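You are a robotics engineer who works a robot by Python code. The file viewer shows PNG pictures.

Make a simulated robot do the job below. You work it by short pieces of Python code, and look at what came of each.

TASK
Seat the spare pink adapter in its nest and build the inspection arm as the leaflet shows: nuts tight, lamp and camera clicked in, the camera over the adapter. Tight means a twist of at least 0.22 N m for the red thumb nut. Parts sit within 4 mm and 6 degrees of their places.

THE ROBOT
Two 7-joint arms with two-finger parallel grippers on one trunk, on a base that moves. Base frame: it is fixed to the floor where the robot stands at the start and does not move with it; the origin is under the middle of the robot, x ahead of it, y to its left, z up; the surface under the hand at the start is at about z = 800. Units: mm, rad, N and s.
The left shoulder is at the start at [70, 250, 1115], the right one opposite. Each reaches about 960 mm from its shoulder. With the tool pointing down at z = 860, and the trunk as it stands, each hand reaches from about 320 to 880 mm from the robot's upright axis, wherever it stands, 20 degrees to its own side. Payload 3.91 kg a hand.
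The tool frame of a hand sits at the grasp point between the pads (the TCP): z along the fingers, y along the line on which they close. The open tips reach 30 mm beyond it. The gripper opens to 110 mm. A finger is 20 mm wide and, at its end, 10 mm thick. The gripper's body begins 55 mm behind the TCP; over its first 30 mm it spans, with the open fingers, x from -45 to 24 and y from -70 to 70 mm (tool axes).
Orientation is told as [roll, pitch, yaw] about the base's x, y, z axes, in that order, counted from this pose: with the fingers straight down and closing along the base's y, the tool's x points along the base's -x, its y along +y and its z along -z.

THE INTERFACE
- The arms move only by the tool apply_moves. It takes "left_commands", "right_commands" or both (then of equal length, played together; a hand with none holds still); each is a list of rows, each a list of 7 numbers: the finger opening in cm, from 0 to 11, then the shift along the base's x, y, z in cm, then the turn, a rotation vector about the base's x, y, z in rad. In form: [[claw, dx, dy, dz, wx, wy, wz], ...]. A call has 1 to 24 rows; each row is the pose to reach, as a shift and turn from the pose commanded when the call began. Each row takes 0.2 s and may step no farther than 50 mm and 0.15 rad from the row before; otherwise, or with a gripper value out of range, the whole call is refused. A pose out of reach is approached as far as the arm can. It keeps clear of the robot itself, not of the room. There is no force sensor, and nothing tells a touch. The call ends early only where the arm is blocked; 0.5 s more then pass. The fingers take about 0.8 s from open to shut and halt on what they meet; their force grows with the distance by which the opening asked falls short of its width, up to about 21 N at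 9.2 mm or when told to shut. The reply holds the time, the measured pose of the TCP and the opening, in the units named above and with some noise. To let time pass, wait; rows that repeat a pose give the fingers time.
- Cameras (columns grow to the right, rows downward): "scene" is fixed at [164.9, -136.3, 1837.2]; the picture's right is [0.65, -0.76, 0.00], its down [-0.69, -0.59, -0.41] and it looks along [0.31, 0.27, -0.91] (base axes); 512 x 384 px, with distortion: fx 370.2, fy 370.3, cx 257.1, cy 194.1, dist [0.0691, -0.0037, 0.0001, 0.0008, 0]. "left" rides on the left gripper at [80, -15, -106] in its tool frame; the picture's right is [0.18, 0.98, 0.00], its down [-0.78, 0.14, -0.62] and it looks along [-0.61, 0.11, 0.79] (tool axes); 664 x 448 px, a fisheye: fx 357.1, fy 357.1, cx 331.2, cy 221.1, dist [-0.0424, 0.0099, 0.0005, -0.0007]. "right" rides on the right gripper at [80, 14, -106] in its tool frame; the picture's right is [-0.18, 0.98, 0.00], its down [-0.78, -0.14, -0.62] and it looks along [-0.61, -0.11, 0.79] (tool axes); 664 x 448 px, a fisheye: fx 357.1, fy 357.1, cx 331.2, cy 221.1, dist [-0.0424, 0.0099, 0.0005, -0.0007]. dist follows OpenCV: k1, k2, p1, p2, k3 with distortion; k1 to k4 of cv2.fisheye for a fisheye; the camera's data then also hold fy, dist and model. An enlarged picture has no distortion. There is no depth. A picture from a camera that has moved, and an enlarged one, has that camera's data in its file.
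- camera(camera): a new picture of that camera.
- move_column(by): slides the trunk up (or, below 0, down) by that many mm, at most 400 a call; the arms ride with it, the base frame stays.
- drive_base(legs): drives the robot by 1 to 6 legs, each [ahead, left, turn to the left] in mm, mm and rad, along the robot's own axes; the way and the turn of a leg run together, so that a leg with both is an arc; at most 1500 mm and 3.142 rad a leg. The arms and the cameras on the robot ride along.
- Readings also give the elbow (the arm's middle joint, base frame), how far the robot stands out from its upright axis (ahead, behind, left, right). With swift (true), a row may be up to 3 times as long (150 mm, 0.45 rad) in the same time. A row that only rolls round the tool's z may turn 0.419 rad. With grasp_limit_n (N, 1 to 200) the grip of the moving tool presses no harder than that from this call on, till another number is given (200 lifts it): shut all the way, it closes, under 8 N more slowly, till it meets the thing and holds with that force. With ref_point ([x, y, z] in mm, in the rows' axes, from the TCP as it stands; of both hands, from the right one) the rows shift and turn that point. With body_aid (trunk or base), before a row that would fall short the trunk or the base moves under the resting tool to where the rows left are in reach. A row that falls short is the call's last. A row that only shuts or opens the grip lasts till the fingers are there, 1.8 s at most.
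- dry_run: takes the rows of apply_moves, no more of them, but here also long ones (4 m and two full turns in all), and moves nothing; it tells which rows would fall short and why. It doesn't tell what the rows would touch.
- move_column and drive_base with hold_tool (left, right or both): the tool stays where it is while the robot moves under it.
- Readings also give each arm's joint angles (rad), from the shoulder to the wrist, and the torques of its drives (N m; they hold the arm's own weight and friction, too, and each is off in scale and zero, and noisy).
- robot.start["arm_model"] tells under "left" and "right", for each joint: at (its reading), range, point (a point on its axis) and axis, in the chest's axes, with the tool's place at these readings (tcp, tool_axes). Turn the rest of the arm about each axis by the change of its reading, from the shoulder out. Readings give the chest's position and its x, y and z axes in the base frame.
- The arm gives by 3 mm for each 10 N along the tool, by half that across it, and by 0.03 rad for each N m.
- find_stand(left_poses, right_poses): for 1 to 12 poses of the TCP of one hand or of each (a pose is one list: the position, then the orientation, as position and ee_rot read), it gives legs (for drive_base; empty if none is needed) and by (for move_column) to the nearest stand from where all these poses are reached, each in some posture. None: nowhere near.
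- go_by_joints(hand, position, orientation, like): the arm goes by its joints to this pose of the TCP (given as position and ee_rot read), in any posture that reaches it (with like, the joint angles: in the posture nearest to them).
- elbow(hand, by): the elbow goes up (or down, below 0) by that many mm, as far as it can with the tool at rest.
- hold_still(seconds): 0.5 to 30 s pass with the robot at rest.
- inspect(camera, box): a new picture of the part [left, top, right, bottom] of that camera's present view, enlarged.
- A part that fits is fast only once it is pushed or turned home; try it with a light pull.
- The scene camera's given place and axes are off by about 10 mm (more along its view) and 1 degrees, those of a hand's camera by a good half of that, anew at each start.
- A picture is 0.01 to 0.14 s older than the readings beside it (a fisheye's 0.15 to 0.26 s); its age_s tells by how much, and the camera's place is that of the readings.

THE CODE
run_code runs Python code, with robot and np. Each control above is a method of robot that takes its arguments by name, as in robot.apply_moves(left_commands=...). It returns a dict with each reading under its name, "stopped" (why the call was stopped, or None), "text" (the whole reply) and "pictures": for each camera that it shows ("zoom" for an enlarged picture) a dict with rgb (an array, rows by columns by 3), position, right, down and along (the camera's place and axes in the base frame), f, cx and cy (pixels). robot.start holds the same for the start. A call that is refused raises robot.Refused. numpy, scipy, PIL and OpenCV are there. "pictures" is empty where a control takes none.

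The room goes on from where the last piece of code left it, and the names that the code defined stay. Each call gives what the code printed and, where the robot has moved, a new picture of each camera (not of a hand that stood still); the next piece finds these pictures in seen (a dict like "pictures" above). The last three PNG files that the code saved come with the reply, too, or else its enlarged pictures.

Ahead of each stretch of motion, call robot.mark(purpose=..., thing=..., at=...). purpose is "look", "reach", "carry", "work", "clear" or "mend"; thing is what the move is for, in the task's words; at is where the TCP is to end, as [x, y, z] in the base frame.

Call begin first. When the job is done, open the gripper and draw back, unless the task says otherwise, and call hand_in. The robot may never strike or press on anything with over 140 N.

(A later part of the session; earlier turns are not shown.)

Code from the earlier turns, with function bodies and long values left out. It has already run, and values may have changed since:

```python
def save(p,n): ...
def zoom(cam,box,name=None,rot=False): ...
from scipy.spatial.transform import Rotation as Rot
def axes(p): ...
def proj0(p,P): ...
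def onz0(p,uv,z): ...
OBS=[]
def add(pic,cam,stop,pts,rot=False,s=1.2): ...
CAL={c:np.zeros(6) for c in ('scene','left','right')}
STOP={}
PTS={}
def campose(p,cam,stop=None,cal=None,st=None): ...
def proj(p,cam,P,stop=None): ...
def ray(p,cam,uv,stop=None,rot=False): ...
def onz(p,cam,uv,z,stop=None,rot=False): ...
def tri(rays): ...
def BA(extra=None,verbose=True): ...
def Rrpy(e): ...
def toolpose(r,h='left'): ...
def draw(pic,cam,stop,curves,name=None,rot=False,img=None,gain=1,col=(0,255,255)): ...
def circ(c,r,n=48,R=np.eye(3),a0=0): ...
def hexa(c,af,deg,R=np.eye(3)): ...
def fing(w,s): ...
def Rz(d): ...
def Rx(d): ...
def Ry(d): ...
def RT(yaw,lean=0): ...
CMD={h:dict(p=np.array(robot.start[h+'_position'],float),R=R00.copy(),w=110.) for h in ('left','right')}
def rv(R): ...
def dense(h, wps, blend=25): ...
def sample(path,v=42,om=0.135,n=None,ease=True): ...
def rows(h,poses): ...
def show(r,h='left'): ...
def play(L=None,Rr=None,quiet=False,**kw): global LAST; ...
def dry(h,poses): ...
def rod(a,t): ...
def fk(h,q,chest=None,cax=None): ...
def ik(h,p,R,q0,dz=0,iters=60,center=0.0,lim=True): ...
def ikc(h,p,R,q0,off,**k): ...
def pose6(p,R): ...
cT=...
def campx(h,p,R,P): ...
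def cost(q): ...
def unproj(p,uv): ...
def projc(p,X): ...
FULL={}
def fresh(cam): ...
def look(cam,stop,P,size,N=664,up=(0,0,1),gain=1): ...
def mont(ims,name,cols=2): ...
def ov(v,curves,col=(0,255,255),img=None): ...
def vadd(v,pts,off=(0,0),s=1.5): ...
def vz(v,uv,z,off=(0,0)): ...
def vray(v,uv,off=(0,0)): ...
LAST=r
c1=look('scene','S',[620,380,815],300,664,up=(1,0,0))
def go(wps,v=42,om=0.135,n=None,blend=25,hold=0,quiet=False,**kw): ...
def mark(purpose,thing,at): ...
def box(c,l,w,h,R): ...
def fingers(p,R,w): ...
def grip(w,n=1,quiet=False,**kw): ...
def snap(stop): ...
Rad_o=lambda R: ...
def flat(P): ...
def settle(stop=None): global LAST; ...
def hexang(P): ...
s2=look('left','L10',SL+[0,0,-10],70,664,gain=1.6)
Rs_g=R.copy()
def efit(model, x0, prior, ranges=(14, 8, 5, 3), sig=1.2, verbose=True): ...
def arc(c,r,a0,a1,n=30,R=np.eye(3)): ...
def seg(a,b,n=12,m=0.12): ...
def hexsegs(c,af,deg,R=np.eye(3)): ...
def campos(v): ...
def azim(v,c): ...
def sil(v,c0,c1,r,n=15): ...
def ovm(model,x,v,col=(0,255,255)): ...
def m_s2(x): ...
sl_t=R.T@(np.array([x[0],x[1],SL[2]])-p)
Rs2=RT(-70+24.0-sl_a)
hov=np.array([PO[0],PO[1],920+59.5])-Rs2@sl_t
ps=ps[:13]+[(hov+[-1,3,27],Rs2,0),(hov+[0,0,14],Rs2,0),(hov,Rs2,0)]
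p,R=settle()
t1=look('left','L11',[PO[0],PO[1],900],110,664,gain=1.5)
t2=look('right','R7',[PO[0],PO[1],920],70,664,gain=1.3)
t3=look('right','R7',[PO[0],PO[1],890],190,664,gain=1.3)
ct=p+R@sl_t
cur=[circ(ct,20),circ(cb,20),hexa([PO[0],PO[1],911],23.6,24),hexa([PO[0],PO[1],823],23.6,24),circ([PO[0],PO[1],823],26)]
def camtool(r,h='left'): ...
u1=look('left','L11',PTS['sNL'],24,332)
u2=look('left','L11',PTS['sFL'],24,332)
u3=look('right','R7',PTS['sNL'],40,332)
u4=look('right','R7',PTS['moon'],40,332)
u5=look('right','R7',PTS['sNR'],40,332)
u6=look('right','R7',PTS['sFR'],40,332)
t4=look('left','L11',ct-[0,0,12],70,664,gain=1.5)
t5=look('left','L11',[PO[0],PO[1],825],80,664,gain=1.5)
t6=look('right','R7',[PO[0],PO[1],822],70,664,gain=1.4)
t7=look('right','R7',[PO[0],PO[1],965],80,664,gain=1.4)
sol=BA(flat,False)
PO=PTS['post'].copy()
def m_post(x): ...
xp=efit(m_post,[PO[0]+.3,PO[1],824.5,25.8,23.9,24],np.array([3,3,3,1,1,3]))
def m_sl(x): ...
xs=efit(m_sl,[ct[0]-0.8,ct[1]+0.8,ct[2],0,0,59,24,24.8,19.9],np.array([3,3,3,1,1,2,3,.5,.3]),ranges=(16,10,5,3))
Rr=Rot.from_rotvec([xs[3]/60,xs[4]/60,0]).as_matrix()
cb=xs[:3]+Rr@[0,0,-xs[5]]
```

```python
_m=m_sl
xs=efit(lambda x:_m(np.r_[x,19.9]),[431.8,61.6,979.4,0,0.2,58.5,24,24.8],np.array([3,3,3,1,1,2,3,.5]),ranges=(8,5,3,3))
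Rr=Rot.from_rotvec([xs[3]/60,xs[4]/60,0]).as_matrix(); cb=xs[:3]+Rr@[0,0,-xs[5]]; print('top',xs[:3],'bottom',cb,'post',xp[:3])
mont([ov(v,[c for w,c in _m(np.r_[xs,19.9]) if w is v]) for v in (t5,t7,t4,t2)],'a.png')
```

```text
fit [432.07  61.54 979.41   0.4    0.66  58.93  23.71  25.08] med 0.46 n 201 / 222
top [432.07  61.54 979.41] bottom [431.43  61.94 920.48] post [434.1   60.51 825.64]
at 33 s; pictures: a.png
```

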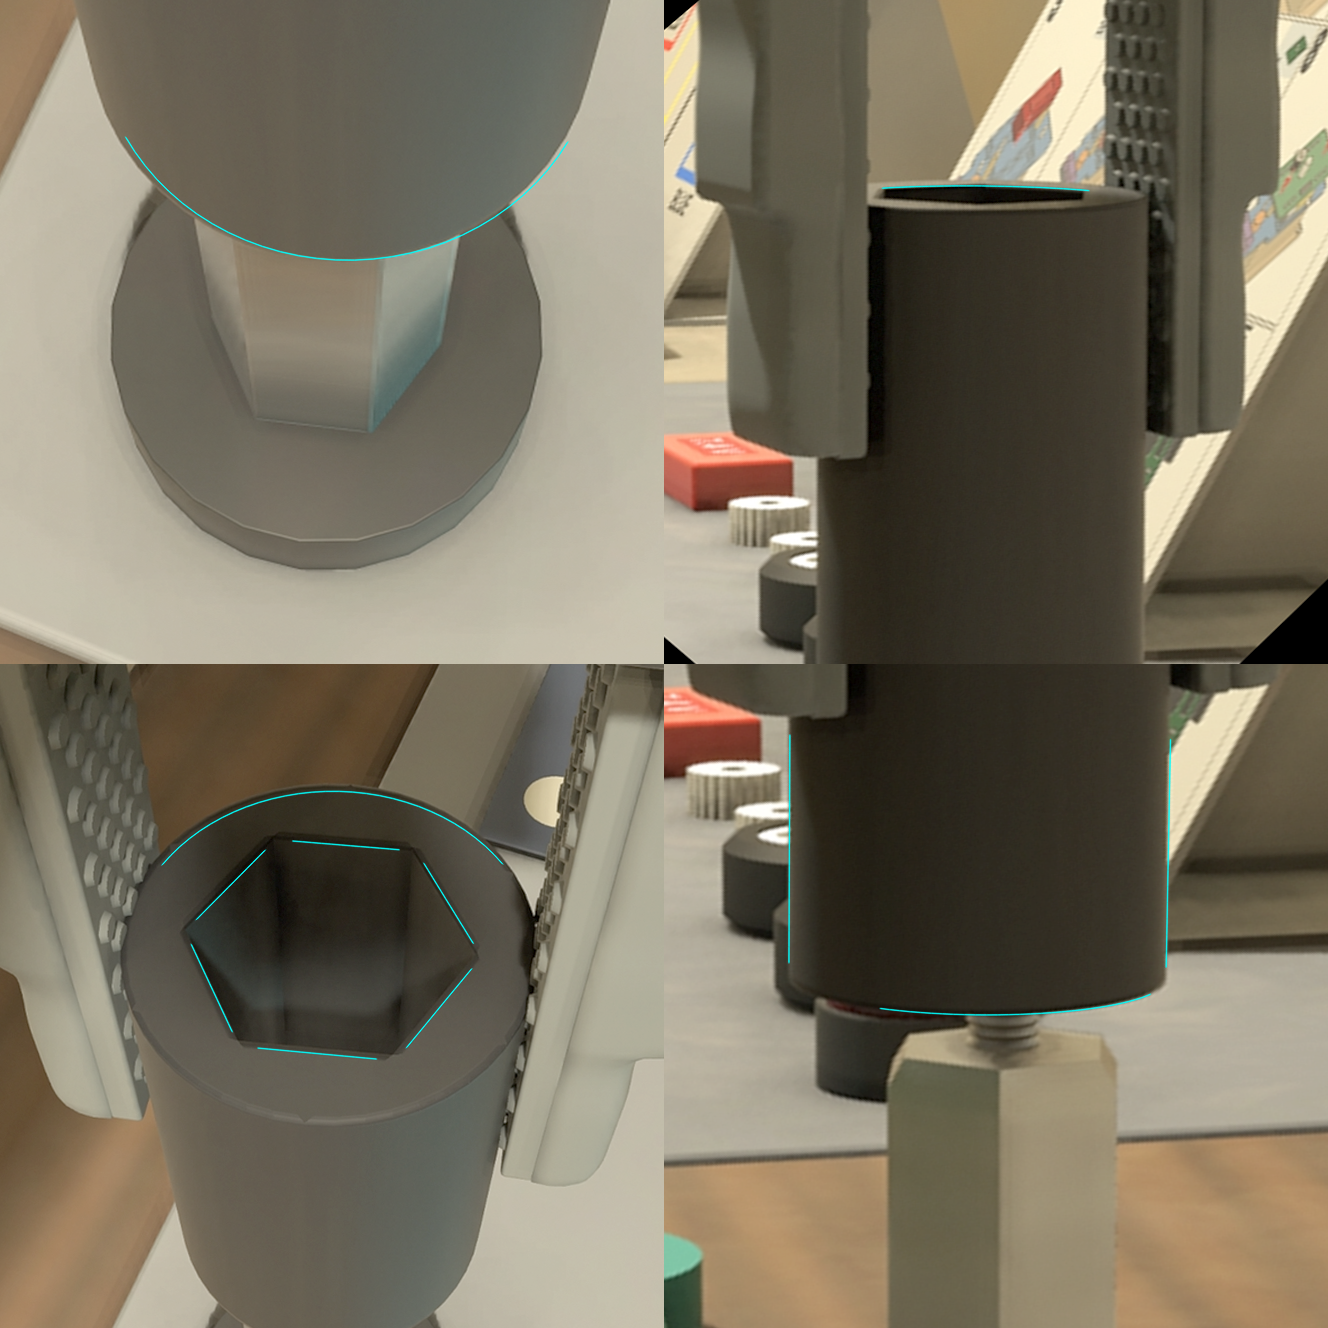

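```python
c=CMD['left']['p'].copy(); d=np.array([2.2,-1.0,0]); Rs3=RT(-69.3)
end=c+d+[0,0,825.6-920.5-1.0]
mark('carry','black sleeve',end)
r=play(L=[(c+d+[0,0,-1.5],Rs3,0),(c+d+[0,0,-5],Rs3,0),(c+d+[0,0,-9],Rs3,0),(c+d+[0,0,-14],Rs3,0)])
e=np.array(r['left_position'])-CMD['left']['p']
if e[2]<2.2 and not r['stopped']:
    r=go([(end,Rs3,0)],v=14)
p,R=settle()
t2=look('right','R8',[PO[0],PO[1],875],130,664,gain=1.3); save(t2,'a.png')
```

```text
left t 34.5 pos [433.6  58.  968.5] rot [ -0.4   -0.06 -69.5 ] w 38.7 err [-1.47 -1.65  0.98] [-0.19  0.36 -0.2 ] stopped None
   q [1.641, 0.347, -1.513, 1.81, 1.658, -1.628, 0.251] tq [24.2, 1.89, 8.97, -1.01, -0.19, -0.61, 0.09] elbow [372.9, 424.2, 1135.0]
left t 36.2 pos [434.5  59.9 886.4] rot [  0.     0.06 -69.16] w 38.7 err [-0.57  0.25  0.78] [0.05 0.02 0.14] stopped None
   q [1.524, 0.346, -1.602, 1.812, 1.515, -1.532, 0.26] tq [23.56, 1.73, 8.32, -0.97, -0.46, -0.25, -0.03] elbow [374.4, 426.4, 1091.1]
at 37 s; pictures: scene, left, a.png
```

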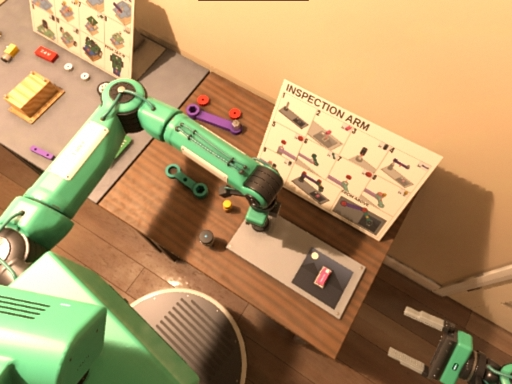

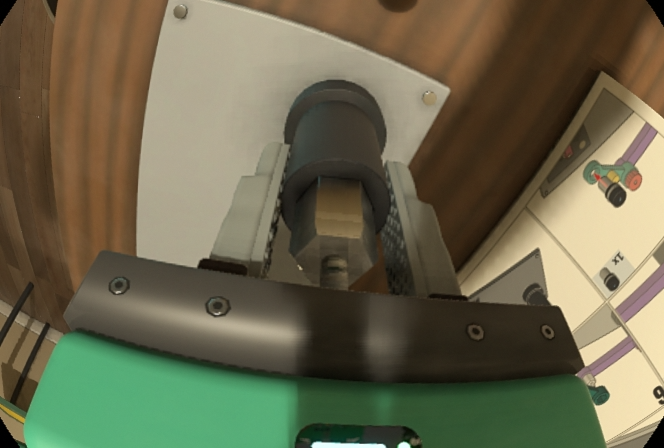

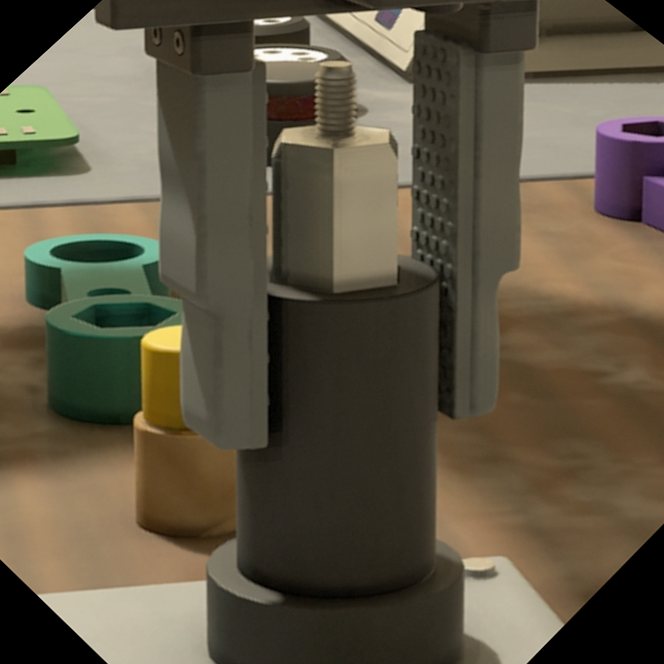

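```python
fresh('scene')
hub=vz(c1,[(143,442)],830)[0]; st=PTS['pstud2']; dirp=np.degrees(np.arctan2(*(st-hub)[1::-1])); print(hub,st,dirp,np.linalg.norm((st-hub)[:2]))
Rp=RT(dirp); gp=np.r_[hub[:2]+36*np.array([np.cos(np.radians(dirp)),np.sin(np.radians(dirp))]),832.5]; print(gp)
c=CMD['left']['p'].copy()
mark('clear','black sleeve',c+[0,0,85])
ps=[(c+[0,0,0.5],Rs3,56)]
hov=gp+[0,0,45]
ps+=sample(dense('left',[(c+[0,0,90],Rs3,56),([480,170,975],Rp,52),(hov+[-8,-15,25],Rp,48),(hov,Rp,48)],14),v=42); 
ps[1:]=[(a,b,min(max(w,56),56) if i<3 else w) for i,(a,b,w) in enumerate(ps[1:])]
print(len(ps)); 
r=play(L=ps[:1],quiet=True)
mark('reach','purple link',gp)
r=play(L=ps[1:])
p,R=settle()
v1=look('left','L12',hub-[0,0,8],70,664,up=(1,0,0),gain=1.4); v2=look('left','L12',(hub+st)/2-[0,0,25],200,664,gain=1.4); v3=look('left','L12',PTS['nutA'],50,664,gain=1.2)
save(v1,'a.png'); mont([v2,v3],'b.png')
```

```text
[575.04 466.17 830.  ] [624.64 325.95 852.16] -70.51884268456702 148.74052681916493
[587.04 432.24 832.5 ]
15
left t 40.8 pos [587.  432.6 878.4] rot [  0.11   0.11 -70.65] w 49.1 err [-0.04  0.36  0.9 ] [ 0.15 -0.07 -0.13] stopped None
   q [1.499, 0.888, -1.56, 1.436, 1.529, -1.518, -0.684] tq [24.51, 1.41, 9.38, 0.38, -0.01, 0.0, 0.1] elbow [259.2, 609.4, 1089.2]
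at 41 s; pictures: scene, left, a.png, b.png
```

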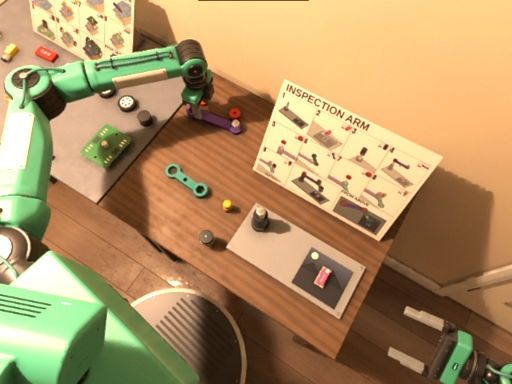

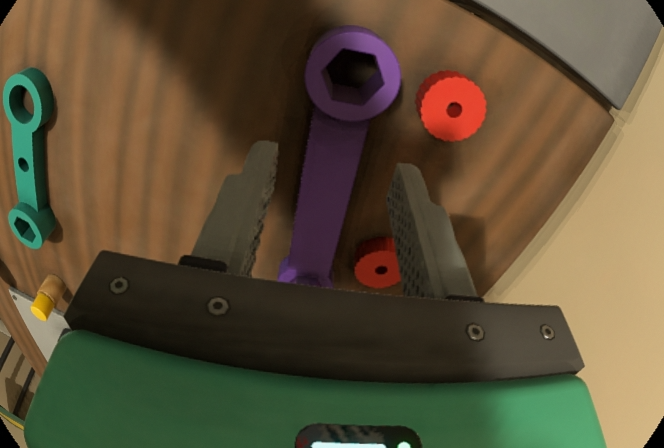

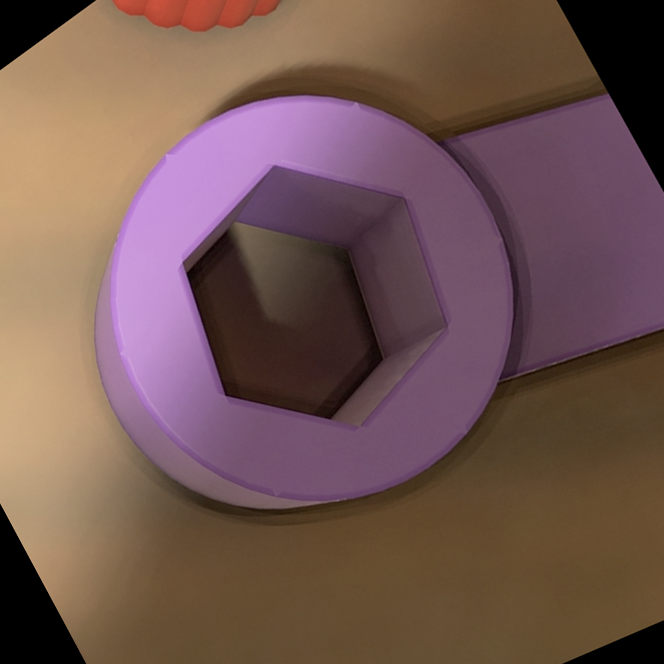

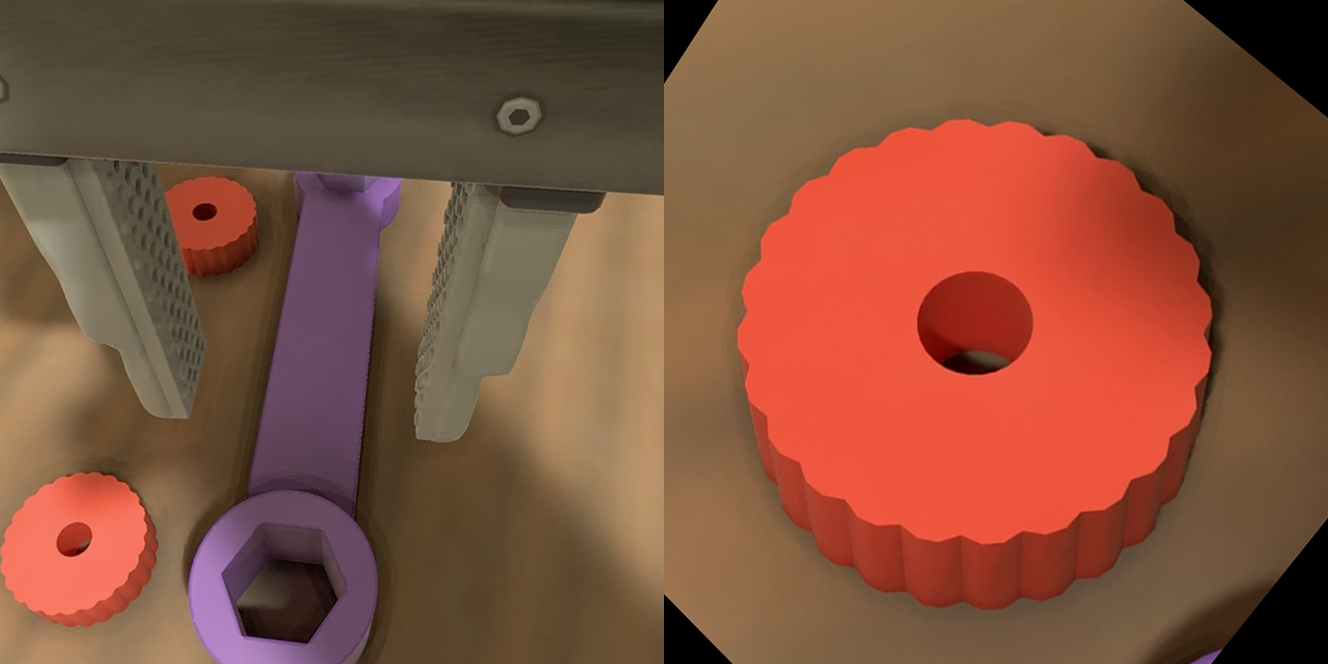

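```python
vadd(v3,dict(nutA=(975,322)),(664,0),3); vadd(v2,dict(nutB=(204,211)))
v4=look('left','L12',[392,300,820],150,664,gain=1.3); save(v4,'b.png')
sol=BA(flat,True); print(PTS['nutA'],PTS['nutB'],STOP['L12'],PTS['ph0'])
Hx=vz(v1,[(273,165),(406,197),(446,327),(360,427),(225,396),(182,265)],PTS['ph0'][2]); print(Hx.mean(0),hexang(Hx))
E=vz(v2,[(300,222),(247,495),(380,232),(356,515)],817); print(E)
print([np.degrees(np.arctan2(*(E[i]-E[i+1])[1::-1])) for i in (0,2)], np.linalg.norm(E[1]-E[3]))
```

```text
cost 113.03466902997222 579
scene [ 8.99  1.49 15.45] [-1.66  0.33 -0.62]
left [1.37 1.6  5.87] [-0.06 -0.83 -0.06]
right [-0.39 -3.45 -3.73] [ 0.27  0.36 -0.21]
  bad nNL R0 [-3.52  1.11]
  bad sh0 L1 [2.11 3.23]
  bad sh5 S [-4.93  1.04]
  bad sh1 S [ 2.07 -3.51]
  bad sh4 S [-1.49  3.28]
  bad sh5 L0 [0.29 4.05]
  bad gh4 L2 [-1.77 -3.34]
  bad gh1 L2 [1.17 2.78]
  bad nNR R2 [ 1.68 -2.65]
  bad nFL L7 [1.21 2.87]
  bad pFL L7 [-1.08 -3.14]
  bad nNL R6 [-4.5  -0.26]
[632.36 478.76 813.29] [662.4  365.57 813.3 ] [-0.42  0.02  0.07 -0.   -0.   -0.  ] [531.37 412.27 829.02]
[577.31 468.88 829.02] (np.float64(18.615190720975892), np.float64(24.159601381121103))
[[627.86 359.67 817.  ]
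 [597.4  451.58 817.  ]
 [601.5  352.54 817.  ]
 [570.03 444.67 817.  ]]
[np.float64(-71.66533643901869), np.float64(-71.13785189130053)] 28.22769480625454
at 41 s; pictures: b.png
```

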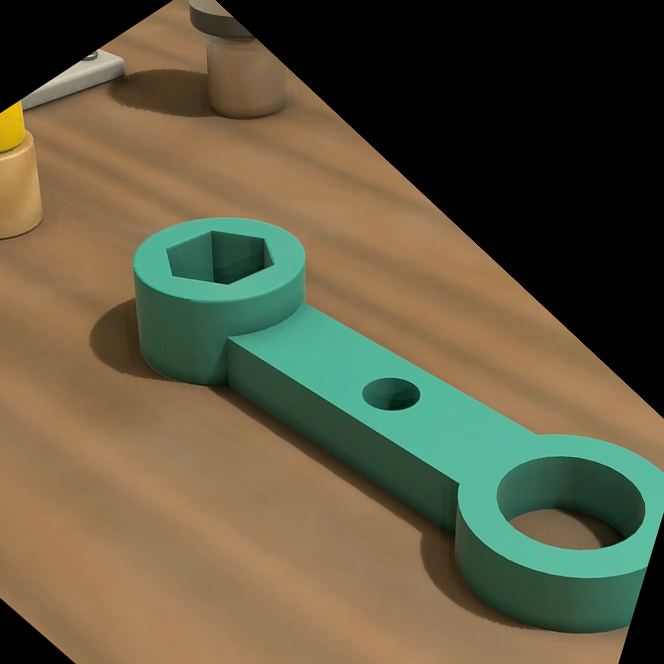

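```python
vadd(v4,dict(gh2=(167,249),gh3=(213,231),gh4=(264,238),gh5=(274,266),gh0=(226,284),gh1=(172,277),ghole=(391,394),gring=(570,501)))
hub=Hx.mean(0); dirp=-71.4; Rp=RT(dirp)
gp=np.r_[hub[:2]+36*np.array([np.cos(np.radians(dirp)),np.sin(np.radians(dirp))]),832.8]; print(gp)
mark('reach','purple link',gp)
ps=sample(dense('left',[(gp,Rp,44)]),v=25)+[(gp,Rp,0)]
r=play(L=ps)
p,R=settle()
v5=look('left','L13',hub-[0,0,8],70,664,up=(1,0,0),gain=1.4)
def m_hub(v,z,Rr=np.eye(3),ro=21):
    def m(x):
        c=np.array([x[0],x[1],z]); a=azim(v,c)
        return [(v,q) for q in hexsegs(c,x[3],x[2],Rr)]+[(v,arc(c,x[4],a+100,a+260,40,Rr))]
    return m
x=efit(m_hub(v5,hub[2]),[hub[0],hub[1],18.6,24.6,20.5],np.array([3,3,3,.5,.5]))
save(ovm(m_hub(v5,hub[2]),x,v5),'a.png')
def camtrue(cam,stop=None): return campose(FULL[cam],cam,stop)
hub_g=np.array([x[0],x[1],hub[2]]); pu_t=R.T@(hub_g-p); pu_a=x[2]; Rp_g=R.copy(); print(pu_t,pu_a,camtool(LAST))
```

```text
[588.8  434.76 832.8 ]
left t 42.8 pos [588.4 435.3 831.6] rot [ -0.11  -0.06 -71.73] w 27.2 err [-0.4   0.54 -1.2 ] [-0.09  0.09 -0.33] stopped None
   q [1.438, 0.878, -1.588, 1.407, 1.506, -1.436, -0.719] tq [23.78, 2.44, 9.43, 0.08, 0.08, 0.07, 0.06] elbow [259.2, 608.5, 1074.9]
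fit [579.03 469.82  18.07  24.2   20.76] med 0.21 n 112 / 112
[35.72  2.04  2.57] 18.06532216125706 (array([  80.35,  -13.27, -105.87]), array([-0.12, -0.01,  0.16]))
at 43 s; pictures: scene, left, a.png
```

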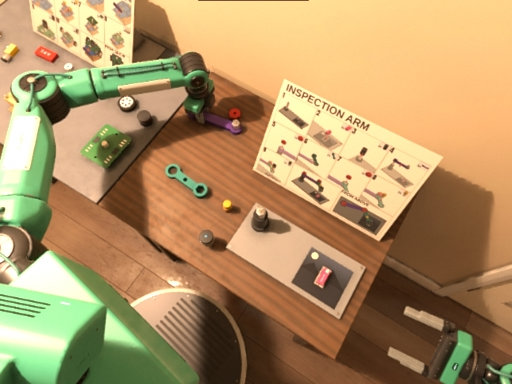

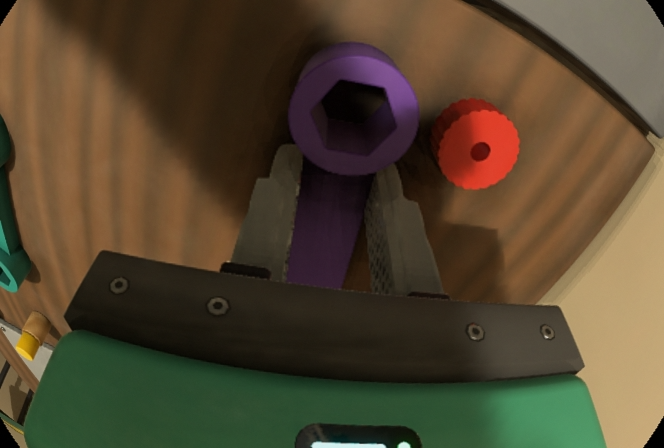

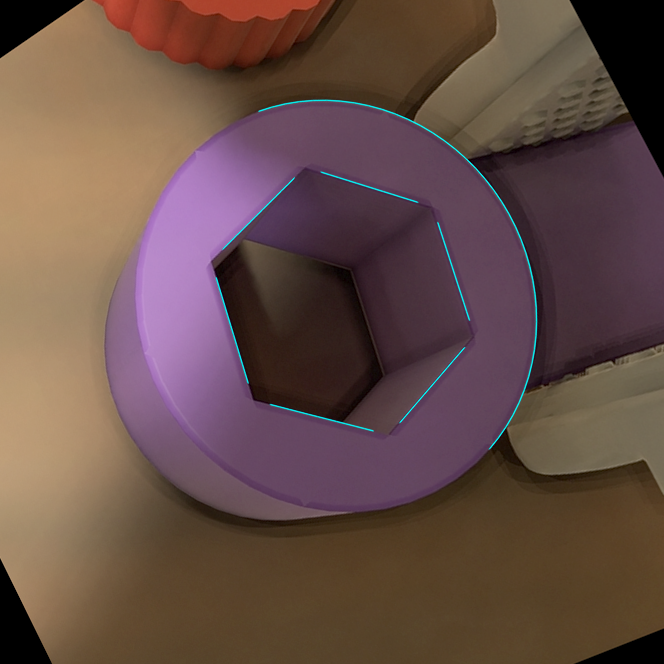

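```python
seenR={}
for o in OBS:
    if o[1]=='right' and o[2] not in seenR: seenR[o[2]]=o[3]
for s,v in seenR.items():
    C,Rr=campose(v,'right',s); print(s,v['position'],np.degrees(rv(axes(v)@axes(seenR['R1']).T)) if s!='R0' else '',C,np.degrees(rv(Rr@campose(seenR['R1'],'right','R1')[1].T)))
pu_t=np.array([35.3,0.2,2.6])
Rp2=RT(-66.0)
hov=np.array([434.1,60.3,920.5+29])-Rp2@pu_t; print(hov)
c=CMD['left']['p'].copy()
ps=sample(dense('left',[(c+[-3,0,50],Rp,0),([525,390,945],RT(-69),0),([470,130,985],Rp2,0),(hov+[0,0,28],Rp2,0)],22),v=34)
ps=ps+[(hov+[0,0,14],Rp2,0),(hov,Rp2,0)]
print(np.array([np.r_[q[0],q[0]-q[1][:,0]*114] for q in ps]))
mark('carry','purple link',hov)
r=play(L=ps)
p,R=settle()
w1=look('left','L14',[434,60,935],70,664,up=(1,0,0),gain=1.4); w2=look('right','R9',[434,60,925],70,664,gain=1.3); w3=look('right','R9',[470,-10,925],150,664,gain=1.3)
save(w1,'a.png');save(w2,'b.png');save(w3,'c.png'); print(camtool(LAST))
```

```text
R0 [ 419.7  -22.6 1307.1]  [ 414.85  -21.97 1307.88] [-68.47 -36.33  23.5 ]
R1 [ 394.7 -481.7 1023. ] [ 0. -0. -0.] [ 391.53 -483.05 1026.44] [0. 0. 0.]
R2 [ 393.9 -483.1 1023.3] [ 0.08  0.17 -0.05] [ 390.47 -483.72 1027.32] [ 0.15  0.22 -0.02]
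R5 [ 393.7 -483.2 1023.5] [0.06 0.27 0.02] [ 390.45 -483.74 1027.59] [0.16 0.28 0.01]
R6 [ 393.9 -483.9 1024.2] [0.14 0.17 0.07] [ 390.65 -484.79 1028.04] [0.12 0.22 0.07]
R7 [ 394.8 -483.  1023.7] [0.16 0.23 0.01] [ 391.34 -483.64 1027.46] [0.08 0.26 0.04]
[448.28  27.97 952.1 ]
[[587.83 434.76 848.89 624.19 326.72 848.89]
 [582.79 432.29 880.34 619.15 324.25 880.34]
 [565.25 419.64 903.82 603.14 312.12 903.82]
 [545.22 404.89 924.32 584.58 297.9  924.32]
 [526.9  386.31 942.68 567.78 279.9  942.68]
 [517.93 356.56 950.14 559.5  250.41 950.14]
 [511.33 325.38 954.94 553.57 219.49 954.94]
 [504.73 294.19 959.74 547.63 188.57 959.74]
 [498.14 263.   964.54 541.7  157.65 964.54]
 [491.54 231.82 969.34 535.76 126.74 969.34]
 [484.94 200.63 974.13 529.82  95.84 974.13]
 [478.34 169.44 978.93 523.88  64.94 978.93]
 [471.73 138.21 983.31 517.93  33.98 983.31]
 [465.04 106.71 983.88 511.41   2.56 983.88]
 [458.33  75.21 982.37 504.7  -28.93 982.37]
 [451.63  43.72 980.86 498.   -60.43 980.86]
 [448.28  27.97 980.1  494.64 -76.17 980.1 ]
 [448.28  27.97 966.1  494.64 -76.17 966.1 ]
 [448.28  27.97 952.1  494.64 -76.17 952.1 ]]
left t 47.5 pos [448.2  29.4 951.9] rot [ -0.06  -0.06 -66.23] w 27.2 err [-0.08  1.43 -0.2 ] [-0.08  0.03 -0.23] stopped None
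   q [1.62, 0.264, -1.536, 1.719, 1.621, -1.609, 0.298] tq [25.15, 0.81, 9.51, -0.48, 0.03, 0.09, 0.01] elbow [382.4, 396.0, 1128.2]
(array([  78.28,  -14.  , -105.88]), array([-0.04,  0.2 ,  0.18]))
at 48 s; pictures: scene, left, a.png, b.png, c.png
```

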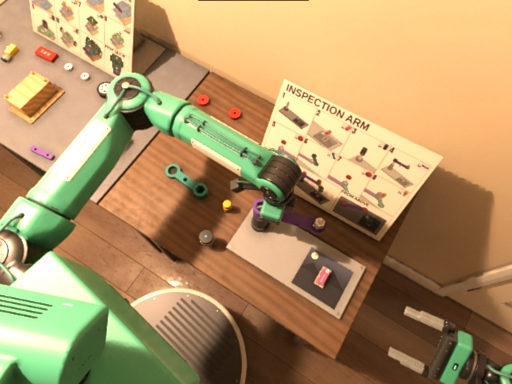

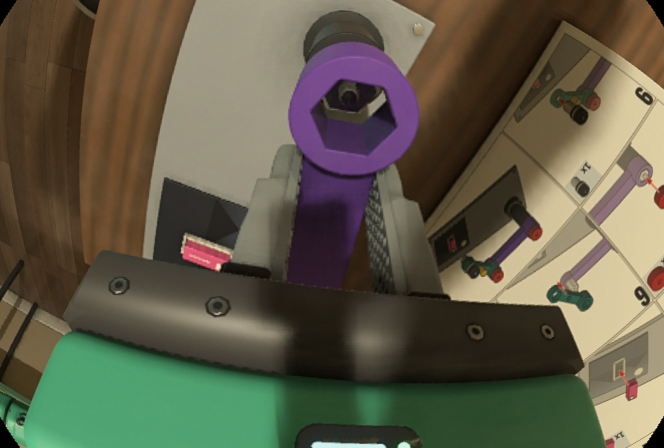

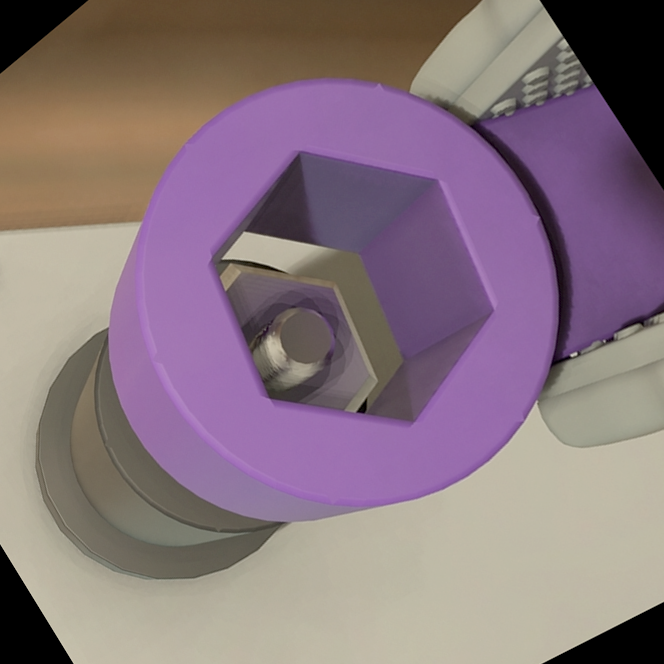

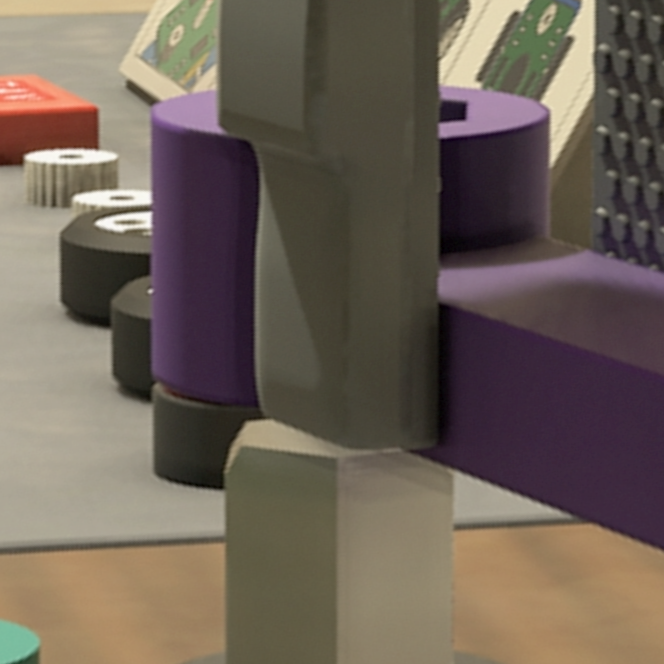

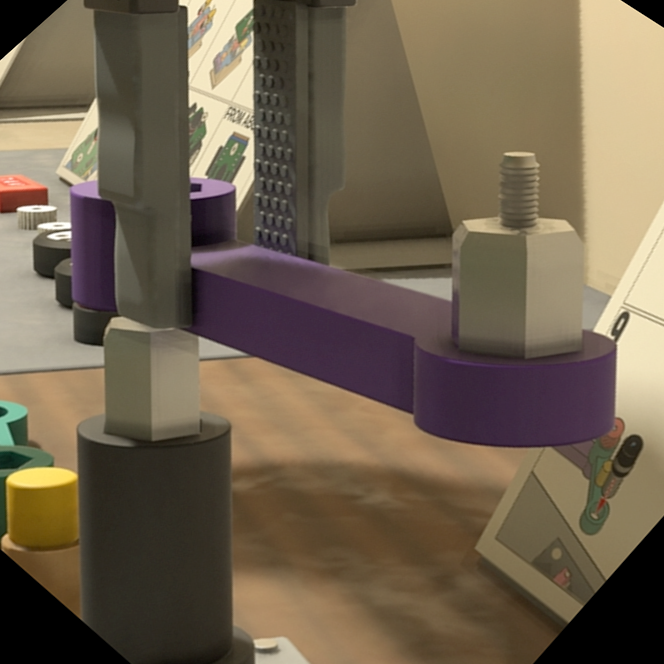

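```python
Ht=vz(w1,[(298,151),(440,179),(495,309),(413,423),(271,399),(211,264)],949.3); print('hub top',Ht.mean(0),hexang(Ht))
def hexc(P,af,angs): return (P-np.c_[np.cos(np.radians(angs)),np.sin(np.radians(angs)),np.zeros(len(angs))]*af/np.sqrt(3))
for z in (919.3,920.5): 
    B=vz(w1,[(246,232),(359,255),(402,360)],z); print('hub bot',hexc(B,24.4,[24,-36,-96]).mean(0),np.linalg.norm(B[0]-B[2]))
B=vz(w1,[(234,263),(336,284),(377,379)],911.5); print('post sh',hexc(B,23.8,[24,-36,-96]).mean(0),np.linalg.norm(B[0]-B[2]))
print('stud',vz(w1,[(307,336)],926.9))
def onplane(v,uv,P,n=None):
    C,d=vray(v,uv); n=np.array(P)-C if n is None else np.array(n,float); n[2]=0; return C+d*(((np.array(P)-C)@n)/(d@n))[:,None]
print('right: hub top c',onplane(w2,[(351,113)],[435,61,950]),'hub bot c',onplane(w2,[(352,374)],[435,61,920]),'post',onplane(w2,[(339.5,600)],[434,60.4,900]))
print('stud end',onplane(w3,[(519,155),(515,342),(515,412)],[495,-76,930]), 'sleeve top',onplane(w3,[(154,428)],[434,60.4,900]))
```

```text
hub top [435.38  61.44 949.3 ] (np.float64(23.923871242391126), np.float64(24.203067792270993))
hub bot [435.94  60.63 919.3 ] 24.227136070439197
hub bot [435.62  60.97 920.5 ] 24.011223032969614
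post sh [434.59  60.96 911.5 ] 23.186933436256503
stud [[435.11  60.62 926.9 ]]
right: hub top c [[436.12  60.91 948.1 ]] hub bot c [[436.25  60.9  920.22]] post [[434.88  60.33 895.82]]
stud end [[495.87 -76.22 973.02]
 [495.75 -76.19 935.92]
 [495.99 -76.25 921.69]] sleeve top [[435.17  60.31 885.92]]
at 48 s; pictures: none, as the robot has not moved
```

```python
c=CMD['left']['p'].copy(); d=np.array([-0.9,0.0,0]); Rp3=RT(-65.9)
end=c+d+[0,0,-36.5]
mark('carry','purple link',end)
r=play(L=[(c+d+[0,0,-2.5],Rp3,0),(c+d+[0,0,-6],Rp3,0),(c+d+[0,0,-9.5],Rp3,0),(c+d+[0,0,-13],Rp3,0)])
e=np.array(r['left_position'])-CMD['left']['p']
if e[2]<2.0 and not r['stopped']:
    r=go([(end,Rp3,0)],v=8)
p,R=settle()
w1=look('left','L15',[434,60,912],70,664,up=(1,0,0),gain=1.4); w3=look('right','R10',[470,-10,900],150,664,gain=1.3); mont([w1,w3],'a.png')
```

```text
left t 49.2 pos [447.4  27.9 938.8] rot [ -0.06   0.34 -66.  ] w 27.2 err [ 0.02 -0.07 -0.3 ] [ 0.29  0.19 -0.1 ] stopped None
   q [1.602, 0.262, -1.548, 1.721, 1.604, -1.599, 0.309] tq [25.61, -0.54, 10.02, -0.46, 0.25, 0.16, 0.09] elbow [385.4, 396.9, 1124.6]
left t 50.2 pos [446.5  27.3 917.5] rot [ -0.06   0.34 -66.  ] w 27.2 err [-0.88 -0.67  1.9 ] [ 0.29  0.19 -0.1 ] stopped None
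   q [1.59, 0.262, -1.585, 1.721, 1.585, -1.562, 0.307] tq [22.07, -1.9, 8.31, 0.07, 0.51, 0.56, 0.11] elbow [382.6, 392.9, 1114.5]
at 51 s; pictures: scene, left, a.png
```

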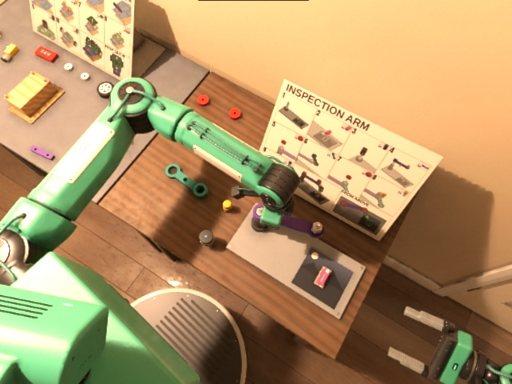

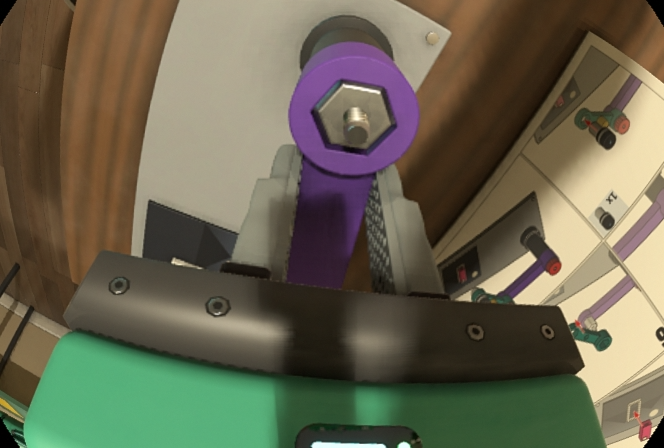

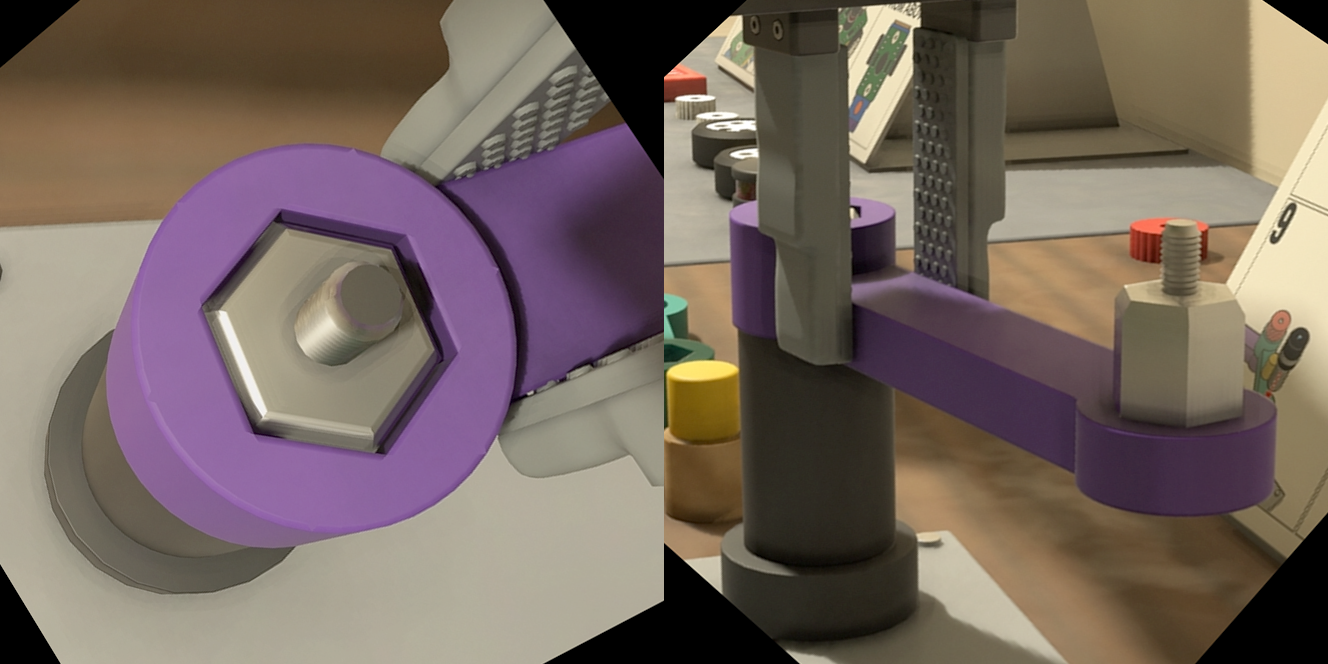

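```python
c=CMD['left']['p'].copy(); NB=PTS['nutB'].copy()
mark('clear','purple link',c+[0,0,60])
r=play(L=[(c+[0,0,1.5],Rp3,46)],quiet=True)
Rnb=RT(5); gp=np.array([NB[0],NB[1],834.3]); hov=gp+[0,0,32]
ps=sample(dense('left',[(c+[0,0,65],Rp3,46),([520,230,985],RT(-35),52),([630,355,915],Rnb,54),(hov,Rnb,54)],22),v=42)
print(np.array([np.r_[q[0],q[0]+q[1][:,0]*80] for q in ps]))
mark('reach','red thumb nut',gp)
r=play(L=ps)
p,R=settle()
n1=look('left','L16',NB,60,664,gain=1.2); n2=look('left','L16',PTS['nutA'],60,664,gain=1.2); mont([n1,n2],'a.png'); print(camtool(LAST))
```

```text
[[447.38  27.97 937.99 414.71 101.   937.99]
 [450.08  35.5  977.05 416.63 108.17 977.05]
 [463.89  73.93 981.6  422.54 142.41 981.6 ]
 [478.03 113.24 982.46 429.72 177.01 982.46]
 [492.16 152.56 983.31 437.44 210.92 983.31]
 [506.29 191.87 984.17 445.76 244.18 984.17]
 [522.08 230.05 982.7  456.11 275.3  982.7 ]
 [542.68 255.78 970.56 471.25 291.79 970.56]
 [563.85 279.83 957.1  488.23 305.95 957.1 ]
 [585.01 303.88 943.63 506.58 319.63 943.63]
 [606.17 327.92 930.16 526.34 333.04 930.16]
 [627.57 350.83 915.04 547.77 345.21 915.04]
 [651.01 361.86 883.42 571.31 354.88 883.42]
 [662.4  365.57 866.3  582.7  358.6  866.3 ]]
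left t 54.6 pos [662.5 365.3 866. ] rot [0.17 0.29 5.1 ] w 53.6 err [ 0.1  -0.27 -0.3 ] [0.15 0.3  0.1 ] stopped None
   q [1.497, 0.627, -1.578, 1.134, 1.536, -1.501, 0.595] tq [28.61, 1.59, 8.1, 0.11, 0.03, 0.0, 0.12] elbow [327.7, 527.0, 1085.1]
(array([  80.54,  -14.87, -106.7 ]), array([-0.08, -0.05,  0.06]))
at 55 s; pictures: scene, left, a.png
```

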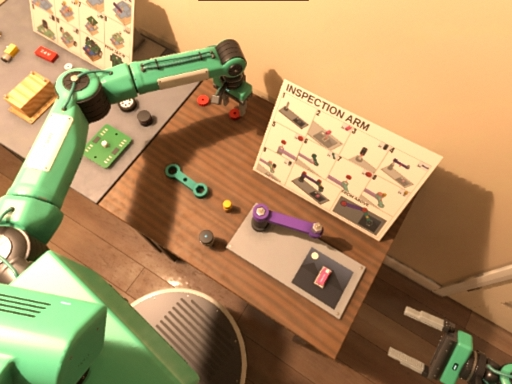

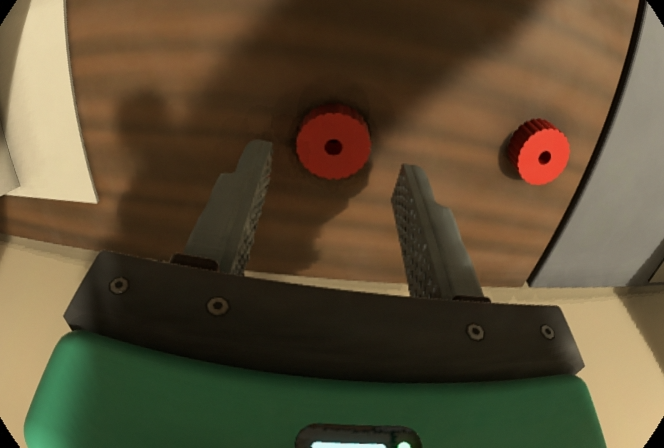

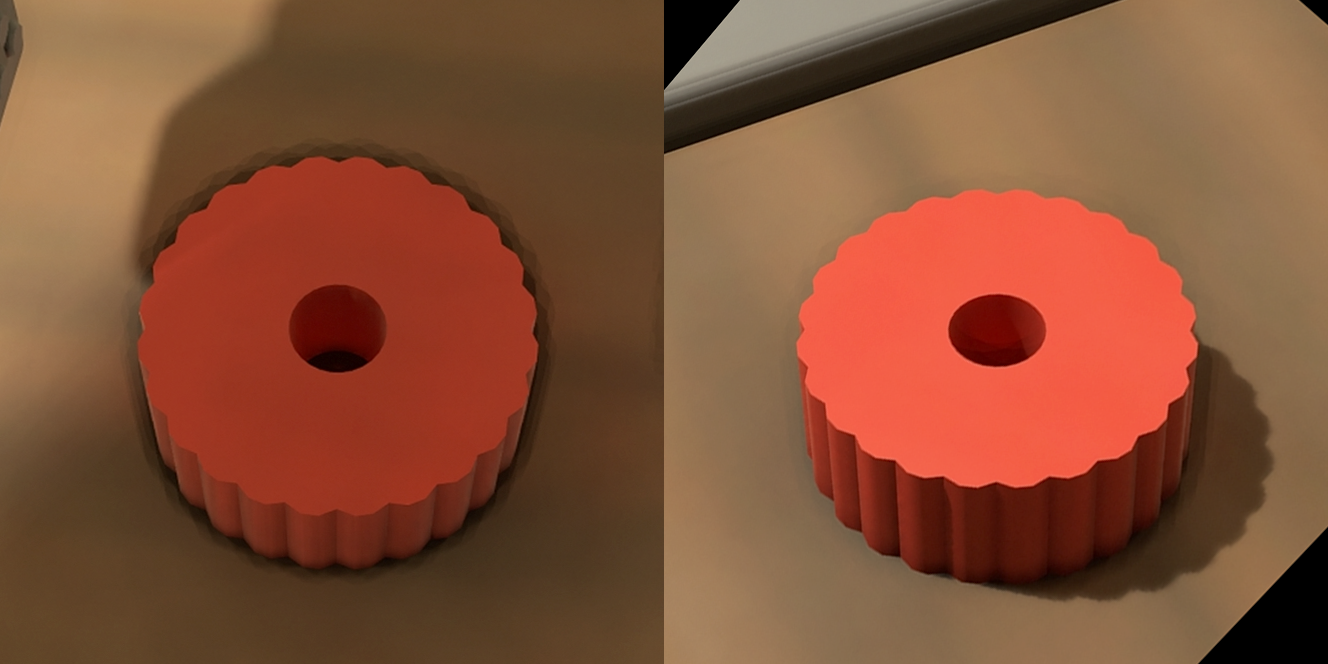

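```python
vadd(n1,dict(nutB=(338,328)),s=2.5); vadd(n2,dict(nutA=(997,330)),(664,0),2.5)
sol=BA(flat,False); NB=PTS['nutB'].copy(); print(NB,PTS['nutA'],PTS['post'],CAL['left'])
gp=np.array([NB[0],NB[1],834.0])
mark('reach','red thumb nut',gp)
r=play(L=sample(dense('left',[(gp,Rnb,48)]),v=20)+[(gp,Rnb,0)])
p,R=settle()
MOUNT=np.array([79.7,-14.4,-105.9])
def fixcam(cam='left'):
    # camera place from the TCP reading and the mean mount (less noisy than the place given with one picture)
    p,R=toolpose(LAST,cam); f=FULL[cam]; return p+R@MOUNT-f['position']
n3=look('left','L17',NB,60,664,gain=1.2)
def m_nut(v,z,R=np.eye(3)):
    def m(x):
        c=np.array([x[0],x[1],z]); return [(v,arc(c,x[2],0,355,60))]
    return m
x=efit(m_nut(n3,NB[2]),[NB[0],NB[1],4.35],np.array([3,3,.3]),ranges=(20,10,5,3))
save(ovm(m_nut(n3,NB[2]),x,n3),'a.png')
print(R.T@(np.array([x[0],x[1],NB[2]])-p), R.T@(np.array([x[0],x[1],NB[2]])+fixcam()-p),camtool(LAST))
```

```text
[662.58 365.35 813.63] [632.4  478.61 813.64] [434.26  60.37 926.8 ] [ 1.59  1.45  5.94 -0.   -0.01 -0.  ]
left t 57.4 pos [662.  366.  833.6] rot [0.17 0.29 4.98] w 34.5 err [-0.58  0.65 -0.4 ] [ 0.15  0.3  -0.02] stopped None
   q [1.47, 0.614, -1.611, 1.112, 1.538, -1.445, 0.586] tq [28.67, 0.96, 7.9, -0.31, 0.11, 0.02, 0.03] elbow [327.9, 524.7, 1074.3]
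fit [661.44 366.09   4.37] med 0.02 n 60 / 60
[ 0.45  0.07 19.87] [ 1.47  1.03 19.22] (array([  78.68,  -15.35, -105.25]), array([-0.09,  0.  ,  0.05]))
at 58 s; pictures: scene, left, a.png
```

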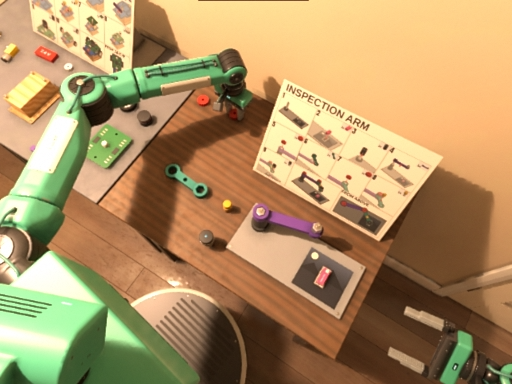

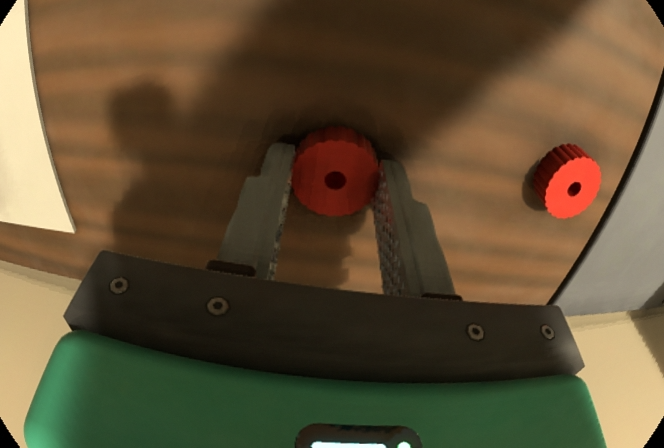

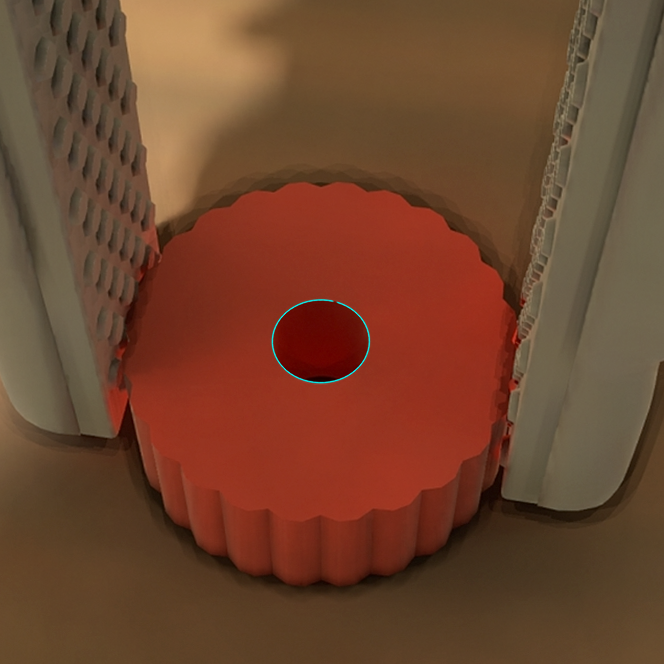

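```python
nut_t=np.array([1.0,0.0,19.7]); PO=np.array([434.3,60.4,926.8])
Rn0=RT(80); hov=PO+[0,0,3+13.3]-Rn0@nut_t; print(hov)
c=CMD['left']['p'].copy()
ps=sample(dense('left',[(c+[-5,0,50],RT(10),0),([535,290,960],RT(42),0),(hov+[6,20,24],Rn0,0)],22),v=40)+[(hov+[0,0,12],Rn0,0),(hov,Rn0,0)]
print(len(ps)); dry('left',ps)
mark('carry','red thumb nut',hov)
r=play(L=ps)
p,R=settle()
o1=look('left','L18',PO+[0,0,2],70,664,gain=1.3); o2=look('right','R11',PO+[0,0,0],70,664,gain=1.3); mont([o1,o2],'a.png'); print(camtool(LAST))
```

```text
[434.47  61.38 962.8 ]
15
every row is in reach
left t 61.3 pos [432.9  62.5 961.4] rot [ 0.    0.17 80.1 ] w 34.5 err [-1.57  1.12 -1.4 ] [-0.17  0.03  0.1 ] stopped None
   q [1.663, 0.354, -1.557, 1.82, 1.665, -1.588, 2.864] tq [24.43, 0.63, 9.58, -1.15, 0.07, 0.06, 0.04] elbow [371.8, 428.0, 1146.7]
(array([  80.14,  -15.52, -107.36]), array([-0.1 ,  0.11,  0.15]))
at 62 s; pictures: scene, left, a.png
```

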